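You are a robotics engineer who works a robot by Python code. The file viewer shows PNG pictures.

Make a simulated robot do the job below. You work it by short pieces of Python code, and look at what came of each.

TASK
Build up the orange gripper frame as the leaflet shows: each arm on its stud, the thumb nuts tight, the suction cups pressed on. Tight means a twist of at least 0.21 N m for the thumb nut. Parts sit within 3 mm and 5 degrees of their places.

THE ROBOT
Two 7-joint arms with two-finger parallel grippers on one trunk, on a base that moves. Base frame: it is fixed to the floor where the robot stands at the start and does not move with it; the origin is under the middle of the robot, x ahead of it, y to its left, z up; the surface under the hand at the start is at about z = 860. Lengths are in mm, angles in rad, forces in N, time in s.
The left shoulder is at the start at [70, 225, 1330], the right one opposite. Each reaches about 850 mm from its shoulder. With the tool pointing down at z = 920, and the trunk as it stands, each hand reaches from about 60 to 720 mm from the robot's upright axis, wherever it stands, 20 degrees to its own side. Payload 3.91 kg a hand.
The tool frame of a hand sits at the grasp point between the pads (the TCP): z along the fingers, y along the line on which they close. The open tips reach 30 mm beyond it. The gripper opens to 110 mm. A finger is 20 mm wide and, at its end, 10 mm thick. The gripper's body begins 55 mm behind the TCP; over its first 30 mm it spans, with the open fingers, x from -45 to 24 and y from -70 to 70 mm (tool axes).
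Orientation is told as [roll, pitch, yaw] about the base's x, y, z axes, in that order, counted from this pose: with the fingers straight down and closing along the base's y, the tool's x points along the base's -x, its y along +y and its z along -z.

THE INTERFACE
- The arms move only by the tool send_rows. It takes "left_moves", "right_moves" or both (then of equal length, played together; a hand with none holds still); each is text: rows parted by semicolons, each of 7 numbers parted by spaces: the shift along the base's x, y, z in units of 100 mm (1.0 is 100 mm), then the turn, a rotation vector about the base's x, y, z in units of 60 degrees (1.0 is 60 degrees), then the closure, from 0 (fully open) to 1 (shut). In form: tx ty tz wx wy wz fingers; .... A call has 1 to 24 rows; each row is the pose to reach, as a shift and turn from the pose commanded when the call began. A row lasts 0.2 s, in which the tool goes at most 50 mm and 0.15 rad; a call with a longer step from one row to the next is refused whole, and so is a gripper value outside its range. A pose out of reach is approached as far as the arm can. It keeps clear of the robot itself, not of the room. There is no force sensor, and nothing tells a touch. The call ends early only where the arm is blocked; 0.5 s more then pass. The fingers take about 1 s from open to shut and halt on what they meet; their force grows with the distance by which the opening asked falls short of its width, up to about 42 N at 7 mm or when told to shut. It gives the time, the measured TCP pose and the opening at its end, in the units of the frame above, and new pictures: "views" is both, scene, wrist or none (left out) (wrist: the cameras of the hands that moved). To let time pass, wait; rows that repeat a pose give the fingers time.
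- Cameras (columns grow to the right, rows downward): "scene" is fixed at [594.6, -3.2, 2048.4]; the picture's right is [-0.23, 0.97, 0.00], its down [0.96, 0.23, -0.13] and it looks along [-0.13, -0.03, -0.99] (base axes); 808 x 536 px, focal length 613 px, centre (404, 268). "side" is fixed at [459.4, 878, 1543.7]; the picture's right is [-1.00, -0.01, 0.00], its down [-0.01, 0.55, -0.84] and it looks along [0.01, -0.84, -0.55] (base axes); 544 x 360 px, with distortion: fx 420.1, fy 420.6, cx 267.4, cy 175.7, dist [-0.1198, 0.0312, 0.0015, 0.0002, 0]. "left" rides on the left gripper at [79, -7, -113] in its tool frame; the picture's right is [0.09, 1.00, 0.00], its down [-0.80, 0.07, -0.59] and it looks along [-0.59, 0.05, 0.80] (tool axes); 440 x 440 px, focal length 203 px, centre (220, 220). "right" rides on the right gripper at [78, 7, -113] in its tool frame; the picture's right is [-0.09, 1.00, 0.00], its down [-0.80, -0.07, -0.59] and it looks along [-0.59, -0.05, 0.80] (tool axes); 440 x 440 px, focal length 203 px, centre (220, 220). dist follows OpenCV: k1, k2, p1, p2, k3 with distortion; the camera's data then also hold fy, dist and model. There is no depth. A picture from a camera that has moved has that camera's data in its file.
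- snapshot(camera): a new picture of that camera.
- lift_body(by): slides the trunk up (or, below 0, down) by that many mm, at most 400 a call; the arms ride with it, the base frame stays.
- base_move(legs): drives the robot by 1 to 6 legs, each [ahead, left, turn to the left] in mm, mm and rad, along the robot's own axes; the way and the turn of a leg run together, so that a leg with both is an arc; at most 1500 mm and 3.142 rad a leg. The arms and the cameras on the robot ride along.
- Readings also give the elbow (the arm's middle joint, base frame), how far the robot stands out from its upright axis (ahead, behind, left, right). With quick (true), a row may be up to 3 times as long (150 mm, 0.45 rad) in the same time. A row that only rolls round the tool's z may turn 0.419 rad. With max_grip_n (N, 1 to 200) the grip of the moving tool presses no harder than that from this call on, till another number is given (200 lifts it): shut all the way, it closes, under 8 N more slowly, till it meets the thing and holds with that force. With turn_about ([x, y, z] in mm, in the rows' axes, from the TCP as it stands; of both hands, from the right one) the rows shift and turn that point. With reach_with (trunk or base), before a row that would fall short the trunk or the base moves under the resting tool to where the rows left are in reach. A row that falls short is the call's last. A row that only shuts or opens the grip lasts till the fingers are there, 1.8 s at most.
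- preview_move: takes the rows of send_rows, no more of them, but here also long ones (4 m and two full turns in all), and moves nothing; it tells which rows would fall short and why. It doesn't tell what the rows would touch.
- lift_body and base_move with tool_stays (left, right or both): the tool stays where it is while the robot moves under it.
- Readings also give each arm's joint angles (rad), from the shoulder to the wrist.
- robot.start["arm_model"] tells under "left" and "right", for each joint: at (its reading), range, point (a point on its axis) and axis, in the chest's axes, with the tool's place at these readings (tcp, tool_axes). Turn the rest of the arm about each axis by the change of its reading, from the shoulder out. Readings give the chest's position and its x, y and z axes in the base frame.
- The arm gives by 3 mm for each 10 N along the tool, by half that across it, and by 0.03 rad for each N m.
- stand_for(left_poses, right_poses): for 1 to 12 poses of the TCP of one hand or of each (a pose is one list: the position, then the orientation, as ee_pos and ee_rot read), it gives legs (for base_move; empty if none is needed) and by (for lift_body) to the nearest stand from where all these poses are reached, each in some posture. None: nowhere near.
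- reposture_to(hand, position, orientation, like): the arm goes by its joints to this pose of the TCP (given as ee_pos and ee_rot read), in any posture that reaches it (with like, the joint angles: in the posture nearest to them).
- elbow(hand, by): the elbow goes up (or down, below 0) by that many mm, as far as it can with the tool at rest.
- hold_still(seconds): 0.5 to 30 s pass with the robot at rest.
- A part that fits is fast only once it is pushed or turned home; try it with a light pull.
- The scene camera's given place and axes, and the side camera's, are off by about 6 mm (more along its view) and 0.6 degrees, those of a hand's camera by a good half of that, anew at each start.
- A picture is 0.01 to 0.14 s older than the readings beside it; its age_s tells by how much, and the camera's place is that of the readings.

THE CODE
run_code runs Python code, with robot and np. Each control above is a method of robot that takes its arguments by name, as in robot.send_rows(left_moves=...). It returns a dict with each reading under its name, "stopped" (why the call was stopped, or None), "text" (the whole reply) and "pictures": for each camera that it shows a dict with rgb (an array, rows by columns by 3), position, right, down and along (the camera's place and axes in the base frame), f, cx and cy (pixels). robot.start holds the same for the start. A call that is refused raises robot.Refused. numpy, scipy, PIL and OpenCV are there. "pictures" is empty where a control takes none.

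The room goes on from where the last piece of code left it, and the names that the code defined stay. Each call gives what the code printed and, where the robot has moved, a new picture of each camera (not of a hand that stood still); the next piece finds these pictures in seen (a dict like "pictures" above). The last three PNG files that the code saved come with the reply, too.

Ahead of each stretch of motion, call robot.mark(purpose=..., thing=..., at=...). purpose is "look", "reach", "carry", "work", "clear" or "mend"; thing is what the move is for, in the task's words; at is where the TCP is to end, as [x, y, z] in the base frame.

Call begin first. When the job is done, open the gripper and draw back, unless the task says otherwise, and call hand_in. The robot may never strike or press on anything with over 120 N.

Request:
begin()

```text
The code runs in /workdir/runs/start0.
clock: 0.0
left_ee_pos: [502.9, 94.3, 1208.9]
left_ee_rot: [0.002, 0.001, 0.0]
left_finger_gap: 110.2
left_joint angles: [2.155, 0.389, -1.918, 1.581, -1.461, 0.532, 2.697]
left_elbow: [311.4, 319.4, 1481.0]
right_ee_pos: [442.2, -323.2, 1157.2]
right_ee_rot: [0.001, 0.0, 0.001]
right_finger_gap: 109.9
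right_joint angles: [-0.489, 2.283, 0.464, 1.972, -1.175, 0.504, 2.414]
right_elbow: [182.1, -449.6, 1503.3]
trunk travel left (down, up): [-825.0, 115.0]
robot x, y, heading: [-0.6, -0.4, 0.001]
stands out: [553.0, 265.0, 394.0, 529.0]
chest position: [6.2, -2.1, 1329.4]
chest axes: [[1.0, 0.0, -0.0041], [0.0, 1.0, 0.001], [0.0041, -0.001, 1.0]]
at 0 s; pictures: scene, right, left, side
```

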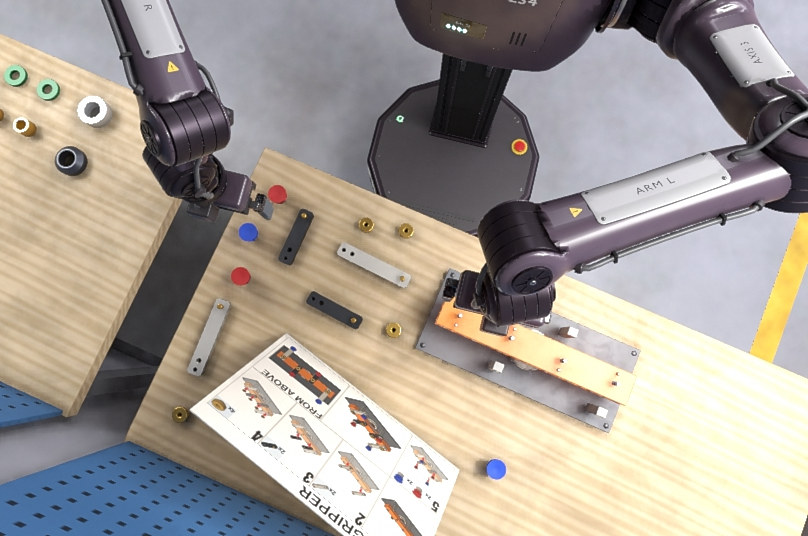

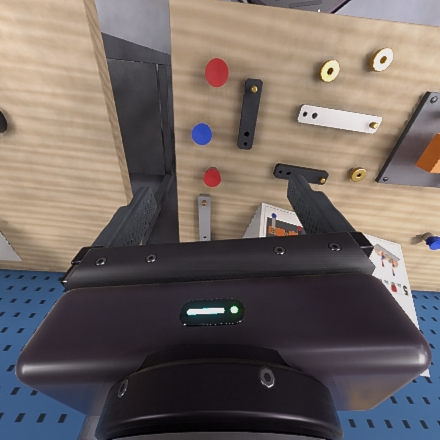

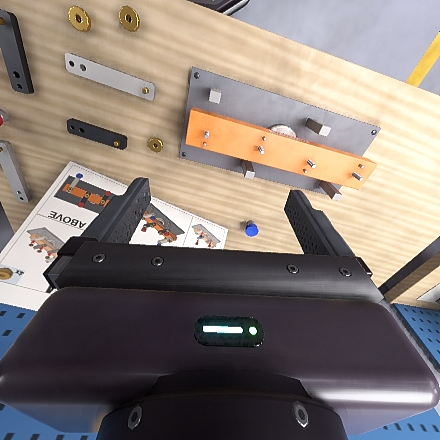

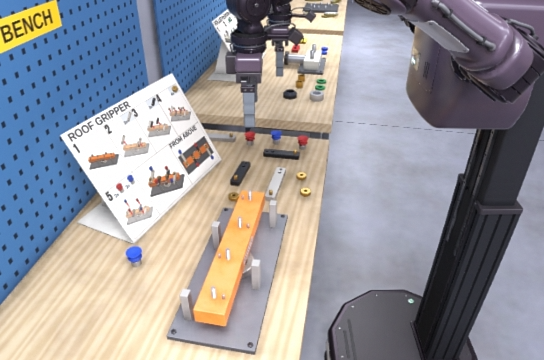

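```python
from PIL import Image
import cv2, os
print(os.getcwd())
S=robot.start
print(S.keys())
P=S['pictures']
for k,v in P.items():
    print(k,{a:(b if a!='rgb' else b.shape) for a,b in v.items()})
    Image.fromarray(v['rgb']).save(f's_{k}.png')
def crop(img,x0,y0,x1,y1,s,name):
    im=Image.fromarray(img[y0:y1,x0:x1]).resize((int((x1-x0)*s),int((y1-y0)*s)),Image.BICUBIC)
    im.save(name); return im
im=Image.fromarray(P['scene']['rgb'][320:536,180:470]).resize((1450,1080),Image.LANCZOS).rotate(180+35,expand=True,resample=Image.BICUBIC); im.save('a.png')
crop(P['side']['rgb'],50,60,230,250,6,'b.png')
print(S['arm_model'])
```

```text
/workdir/runs/start0
dict_keys(['stopped', 'text', 'clock', 'left_ee_pos', 'left_ee_rot', 'left_finger_gap', 'left_joint angles', 'left_elbow', 'right_ee_pos', 'right_ee_rot', 'right_finger_gap', 'right_joint angles', 'right_elbow', 'trunk travel left (down, up)', 'robot x, y, heading', 'stands out', 'chest position', 'chest axes', 'pictures', 'arm_model'])
scene {'position': array([ 594.6,   -3.2, 2048.4]), 'right': array([-0.2321,  0.9727,  0.    ]), 'down': array([ 0.9642,  0.23  , -0.1316]), 'along': array([-0.128 , -0.0305, -0.9913]), 'f': 612.6, 'cx': 404.0, 'cy': 268.0, 'age_s': 0.119, 'rgb': (536, 808, 3)}
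right {'position': array([ 362.5, -313.9, 1270. ]), 'right': array([8.940e-02, 9.959e-01, 7.000e-04]), 'down': array([ 0.8014, -0.0723,  0.5937]), 'along': array([ 0.5914, -0.0526, -0.8047]), 'f': 203.3, 'cx': 220.0, 'cy': 220.0, 'age_s': 0.047, 'rgb': (440, 440, 3)}
left {'position': array([ 424.6,   87.1, 1322.5]), 'right': array([-8.830e-02,  9.961e-01,  5.000e-04]), 'down': array([0.8004, 0.0707, 0.5952]), 'along': array([ 0.5929,  0.053 , -0.8036]), 'f': 203.3, 'cx': 220.0, 'cy': 220.0, 'age_s': 0.02, 'rgb': (440, 440, 3)}
side {'position': array([ 459.4,  878. , 1543.7]), 'right': array([-0.9999, -0.0123,  0.    ]), 'down': array([-0.0067,  0.5475, -0.8368]), 'along': array([ 0.0103, -0.8367, -0.5475]), 'f': 420.1, 'cx': 267.4, 'cy': 175.7, 'fy': 420.6, 'dist': array([-0.1198,  0.0312,  0.0015,  0.0002,  0.    ]), 'model': 'radial', 'age_s': 0.092, 'rgb': (360, 544, 3)}
{'left': {'at': [2.15496, 0.39008, -1.91899, 1.58144, -1.46136, 0.53163, 2.69688], 'range': [[-1.15192, 2.96706], [-0.40143, 2.56563], [-2.56563, 2.56563], [0.03491, 2.51327], [-1.46608, 1.46608], [-2.00713, 2.00713], [-3.00197, 3.00197]], 'point': [[64.6, 156.3, 0.3], [64.6, 226.3, 0.2], [133.8, 260.6, 46.4], [305.1, 323.2, 152.4], [457.0, 81.7, 137.0], [491.7, 98.0, 72.6], [492.1, 97.9, 17.6]], 'axis': [[0.0, -1.0, 0.001], [-0.555, 0.0008, 0.8319], [-0.7694, -0.3808, -0.5129], [0.4137, 0.3147, -0.8543], [-0.7746, -0.3714, -0.512], [-0.4304, 0.9026, -0.0038], [-0.0069, 0.0009, 1.0]], 'slides': [False, False, False, False, False, False, False], 'tcp': [493.1, 97.8, -117.4], 'tool_axes': [[-1.0, -0.0002, -0.0069], [-0.0001, 1.0, -0.0009], [0.0069, -0.0009, -1.0]]}, 'right': {'at': [-0.48799, 2.28289, 0.46496, 1.97257, -1.17443, 0.50353, 2.41431], 'range': [[-1.15192, 2.96706], [-0.40143, 2.56563], [-2.56563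, 2.56563], [0.03491, 2.51327], [-1.46608, 1.46608], [-2.00713, 2.00713], [-3.00197, 3.00197]], 'point': [[64.6, -153.7, 0.6], [64.6, -223.7, 0.7], [91.9, -291.7, 52.8], [174.8, -444.7, 172.1], [402.9, -295.2, 87.0], [430.4, -319.3, 21.5], [430.8, -319.4, -33.5]], 'axis': [[0.0, -1.0, 0.001], [-0.8852, 0.0005, 0.4653], [0.304, -0.7564, 0.5792], [-0.082, 0.5849, 0.8069], [0.651, -0.5816, 0.4878], [0.6645, 0.7473, 0.0043], [0.0073, -0.0008, -1.0]], 'slides': [False, False, False, False, False, False, False], 'tcp': [431.8, -319.5, -168.5], 'tool_axes': [[-1.0, -0.0003, -0.0073], [-0.0003, 1.0, -0.0008], [0.0073, -0.0008, -1.0]]}}
at 0 s; pictures: s_side.png, a.png, b.png
```

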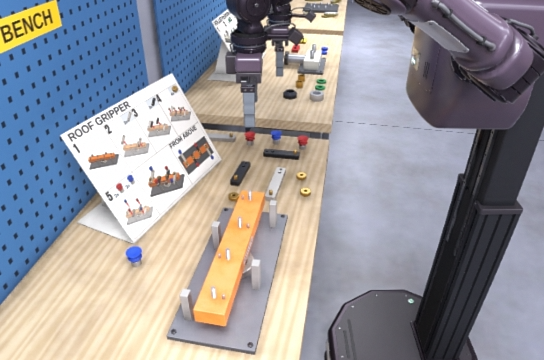

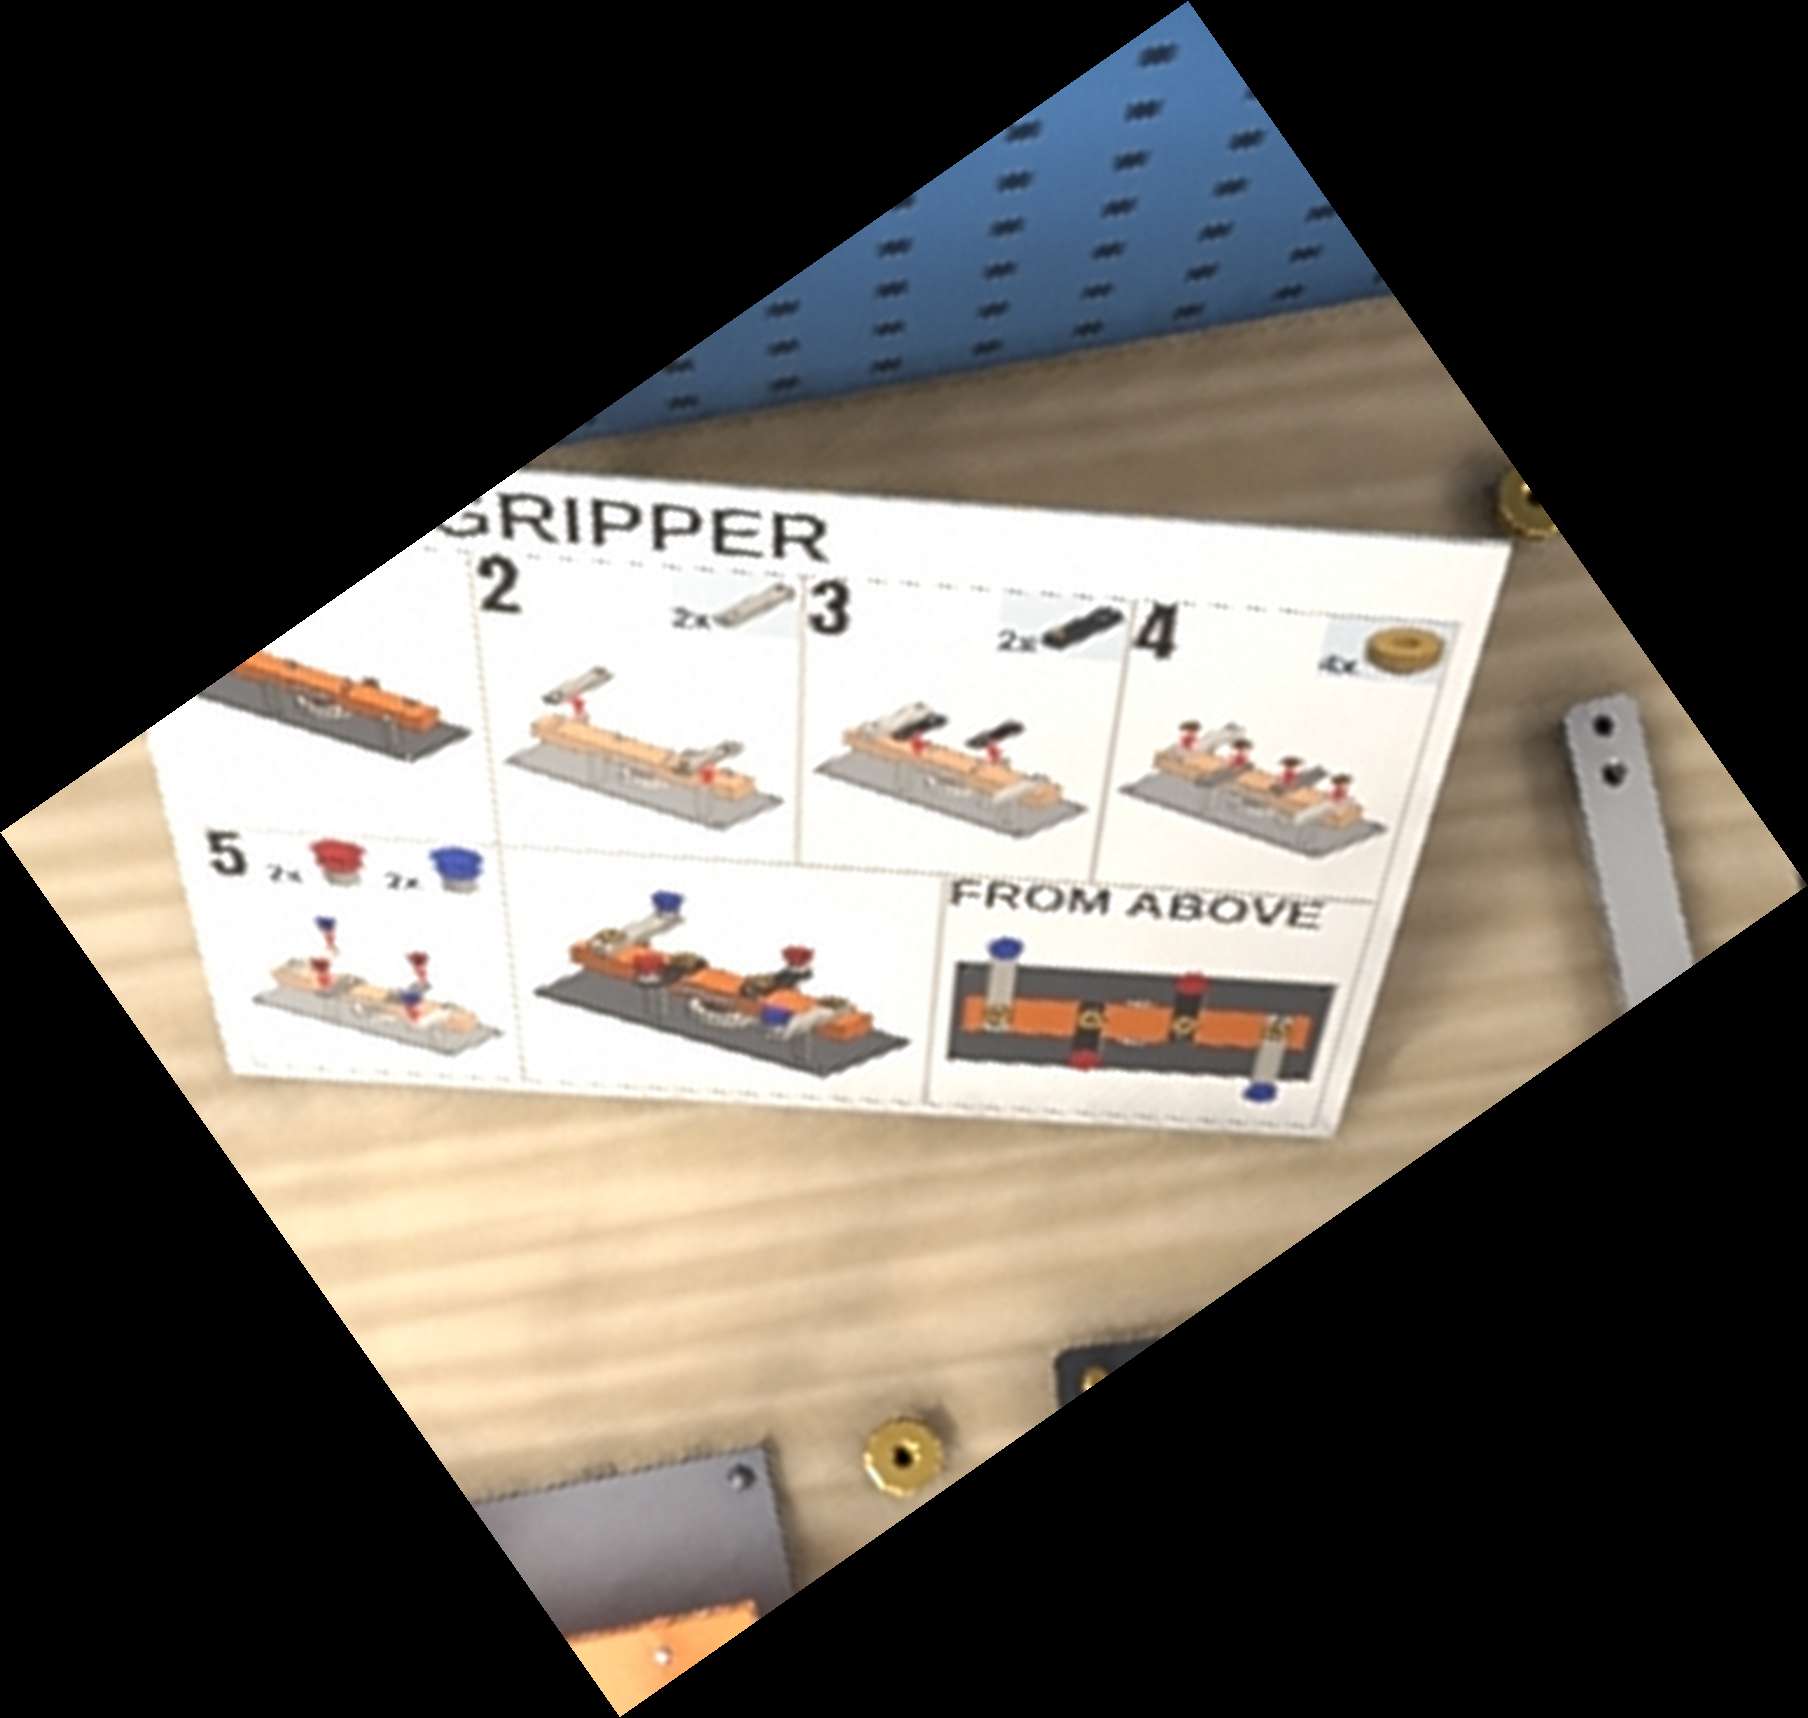

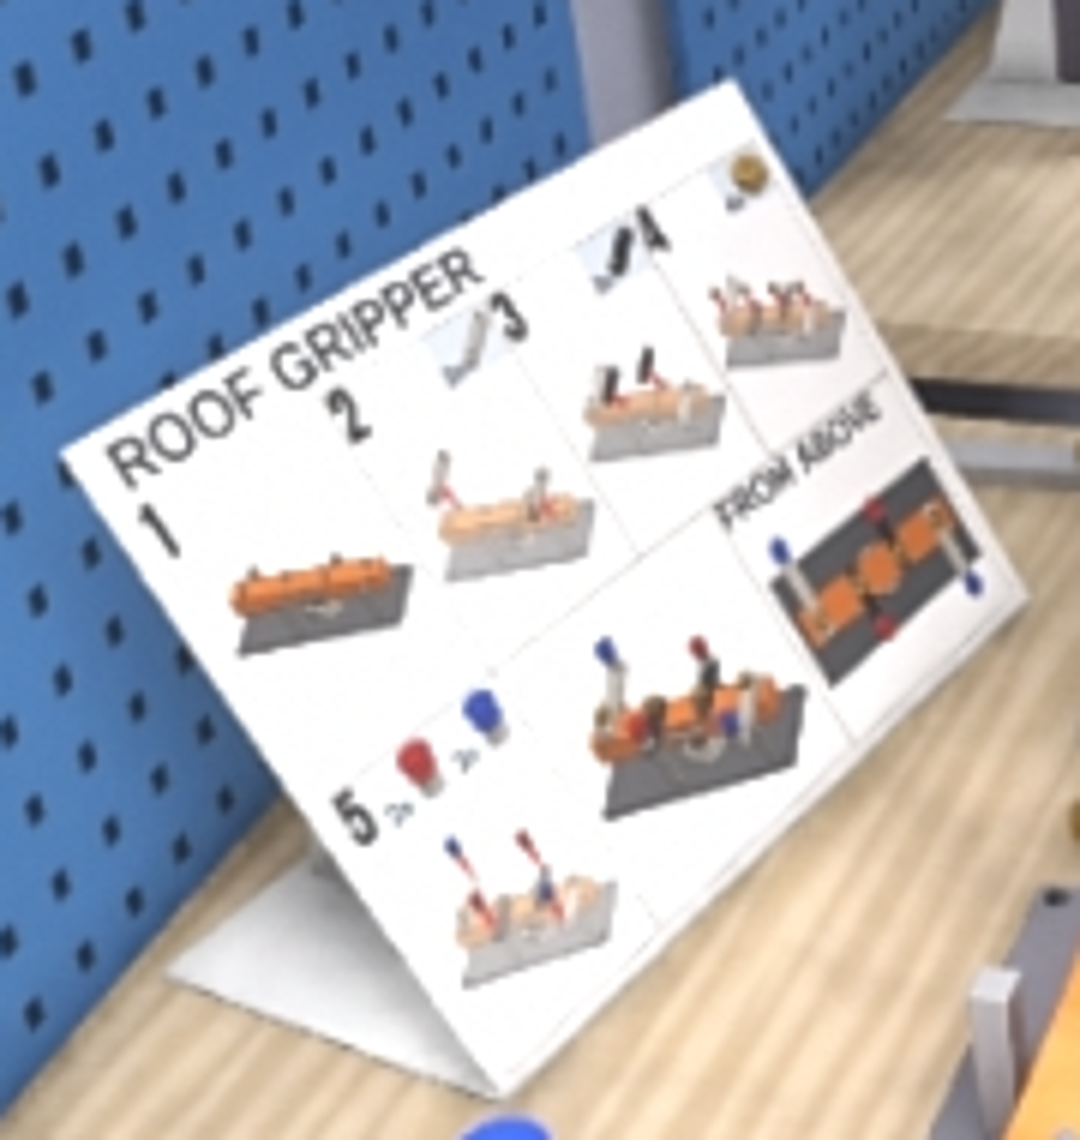

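```python
crop(P['scene']['rgb'],400,250,660,450,6,'a.png')
crop(P['scene']['rgb'],160,170,430,440,5,'b.png')
crop(P['left']['rgb'],160,50,400,250,6,'c.png')
```

```text
at 0 s; pictures: a.png, b.png, c.png
```

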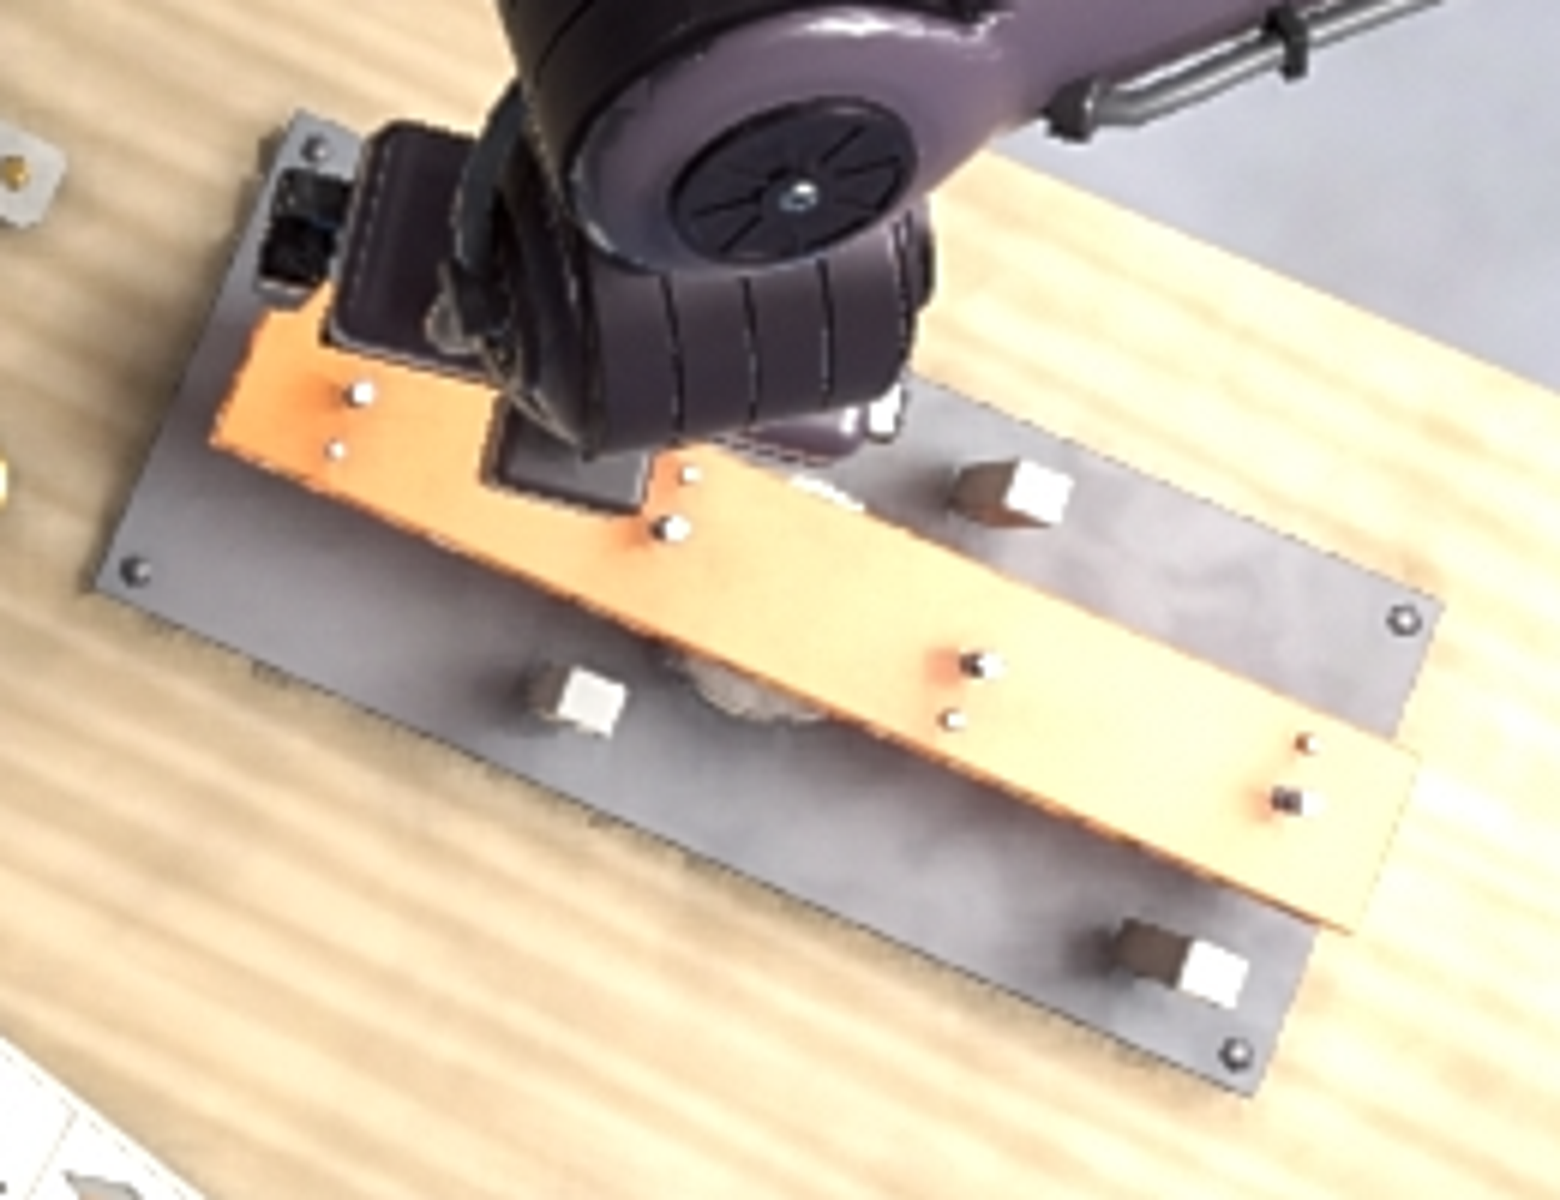

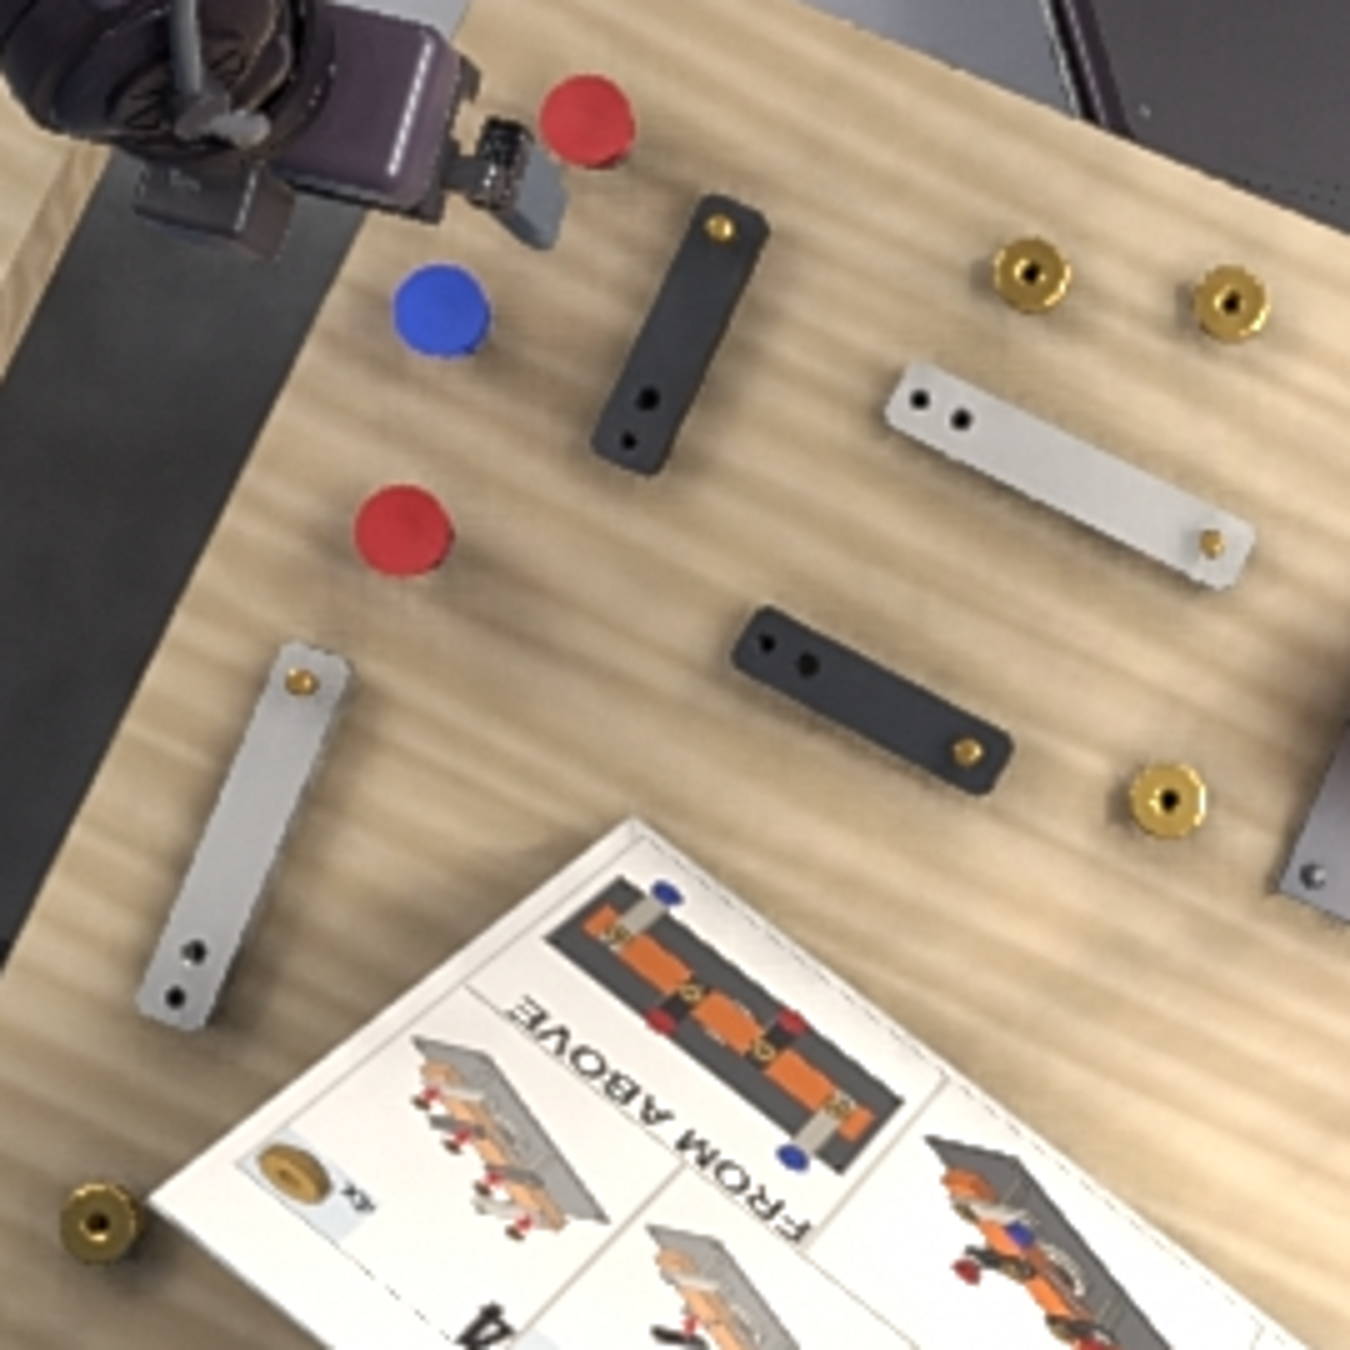

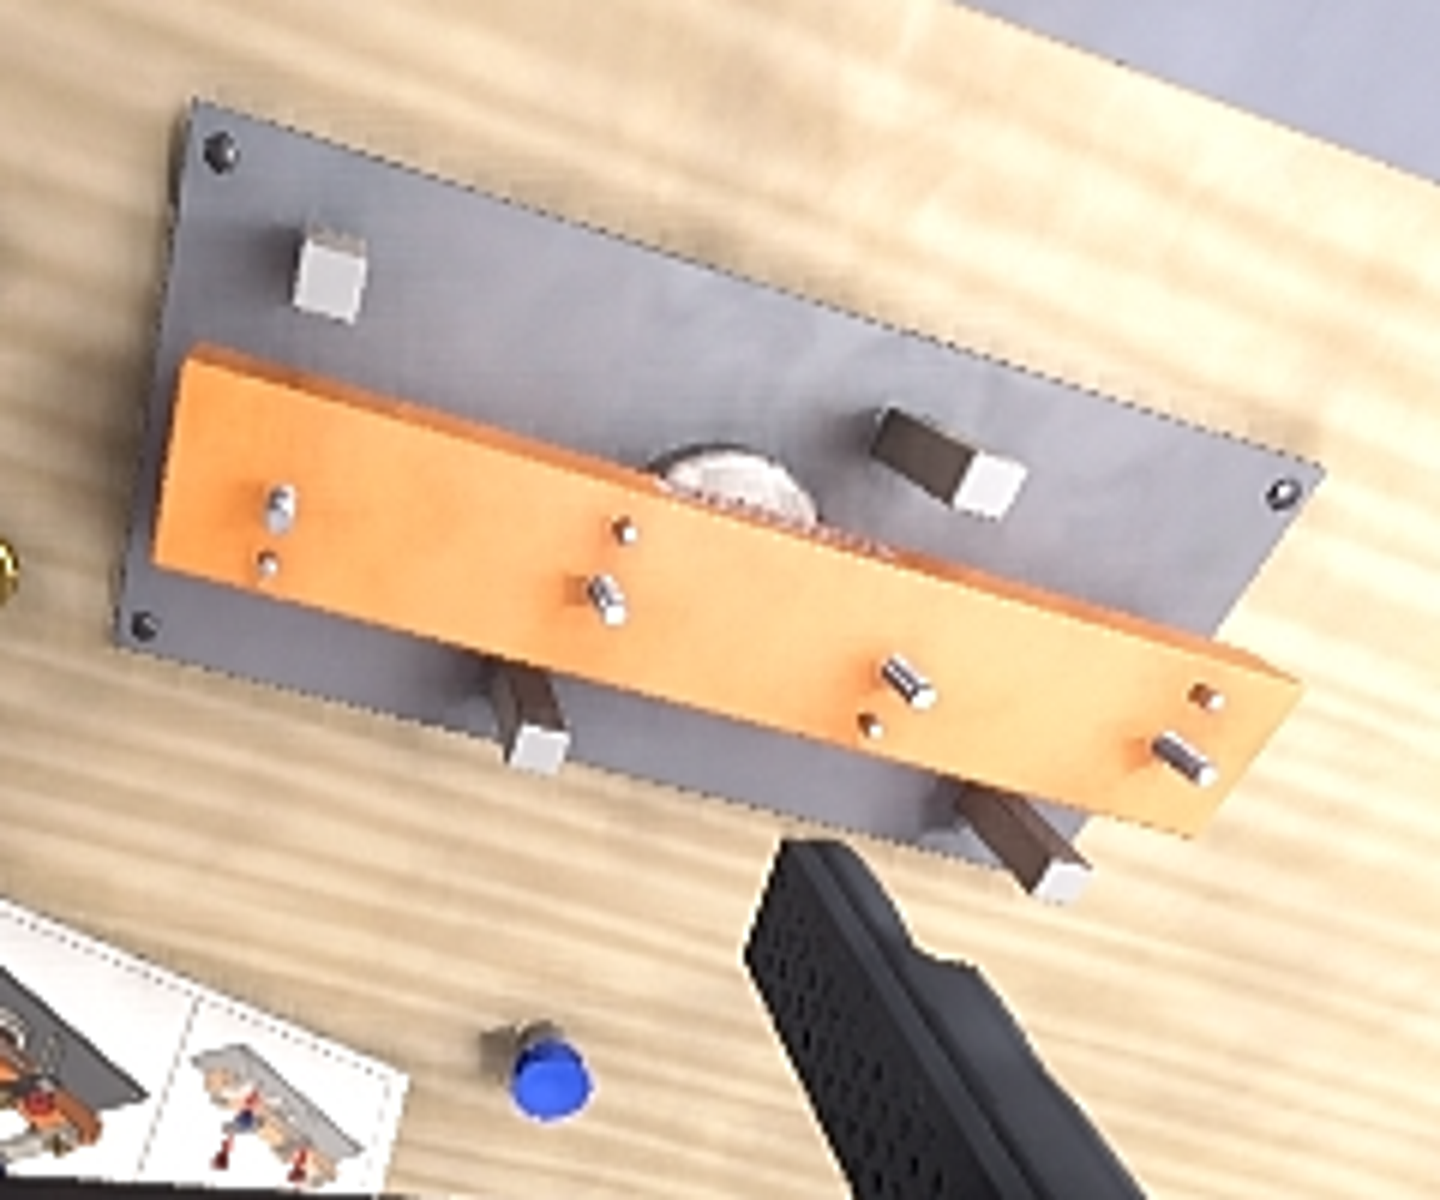

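```python
crop(P['side']['rgb'],110,170,320,360,6,'a.png')
crop(P['side']['rgb'],200,115,340,215,9,'b.png')
crop(P['right']['rgb'],170,30,440,250,5,'c.png')
```

```text
at 0 s; pictures: a.png, b.png, c.png
```

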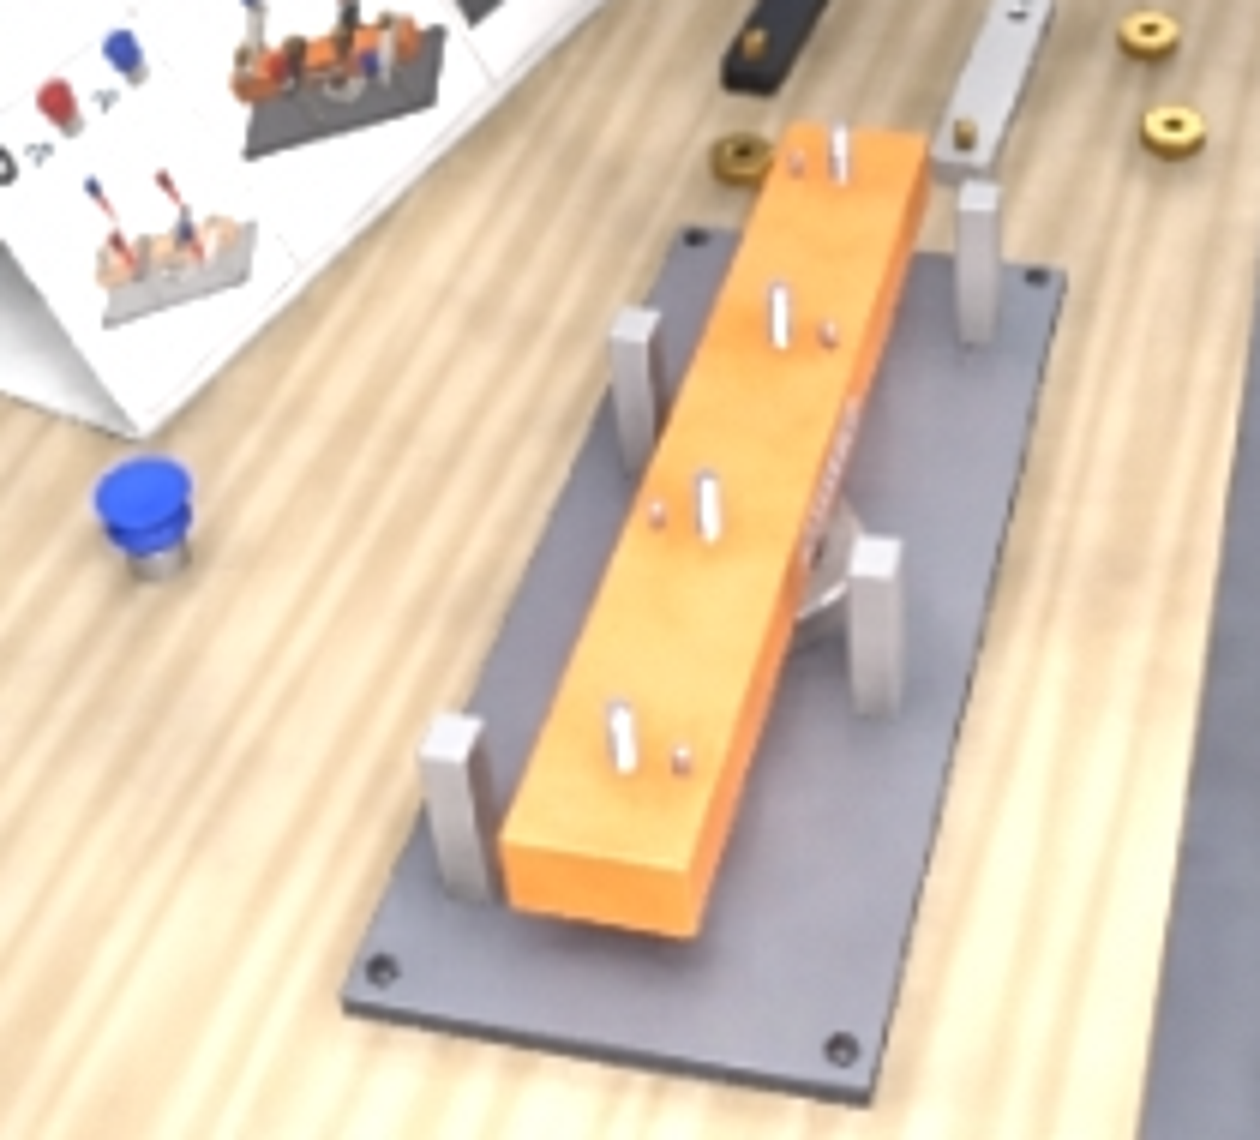

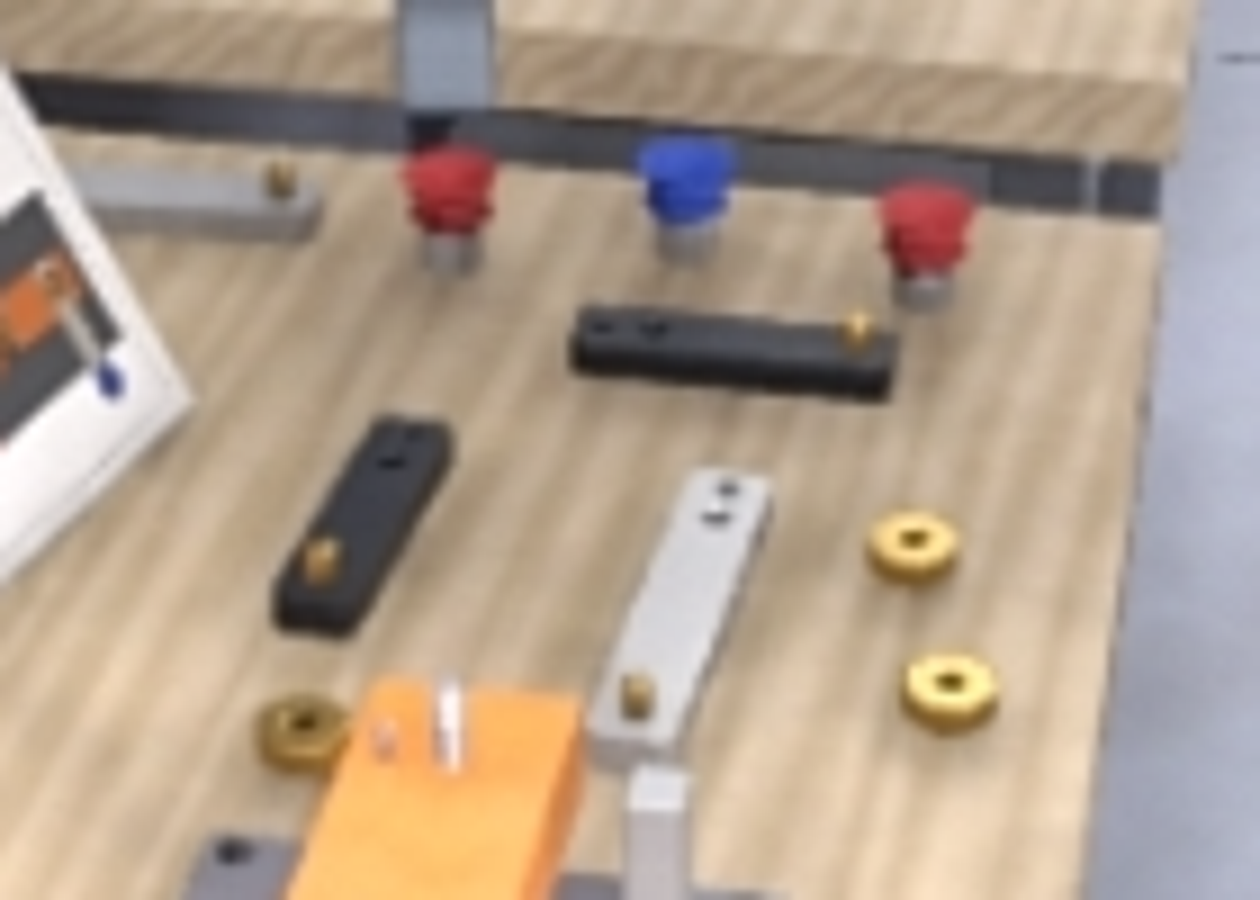

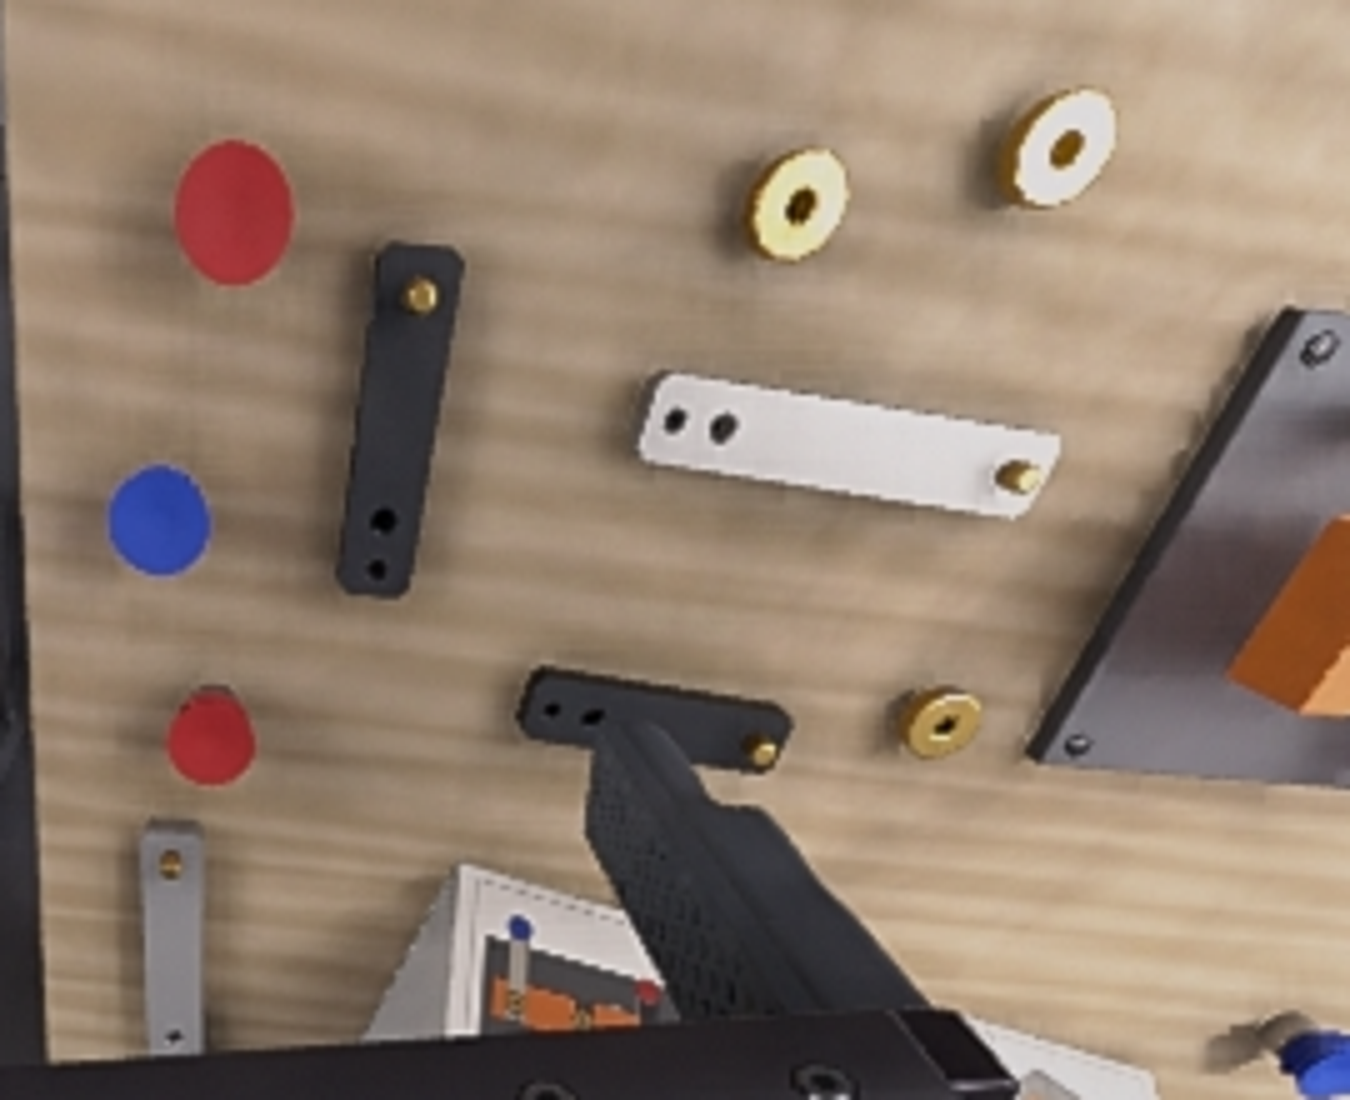

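```python
crop(P['left']['rgb'],0,0,200,300,5,'a.png')
crop(P['scene']['rgb'],360,60,560,260,5,'b.png')
crop(P['scene']['rgb'],430,420,550,536,6,'c.png')
```

```text
at 0 s; pictures: a.png, b.png, c.png
```

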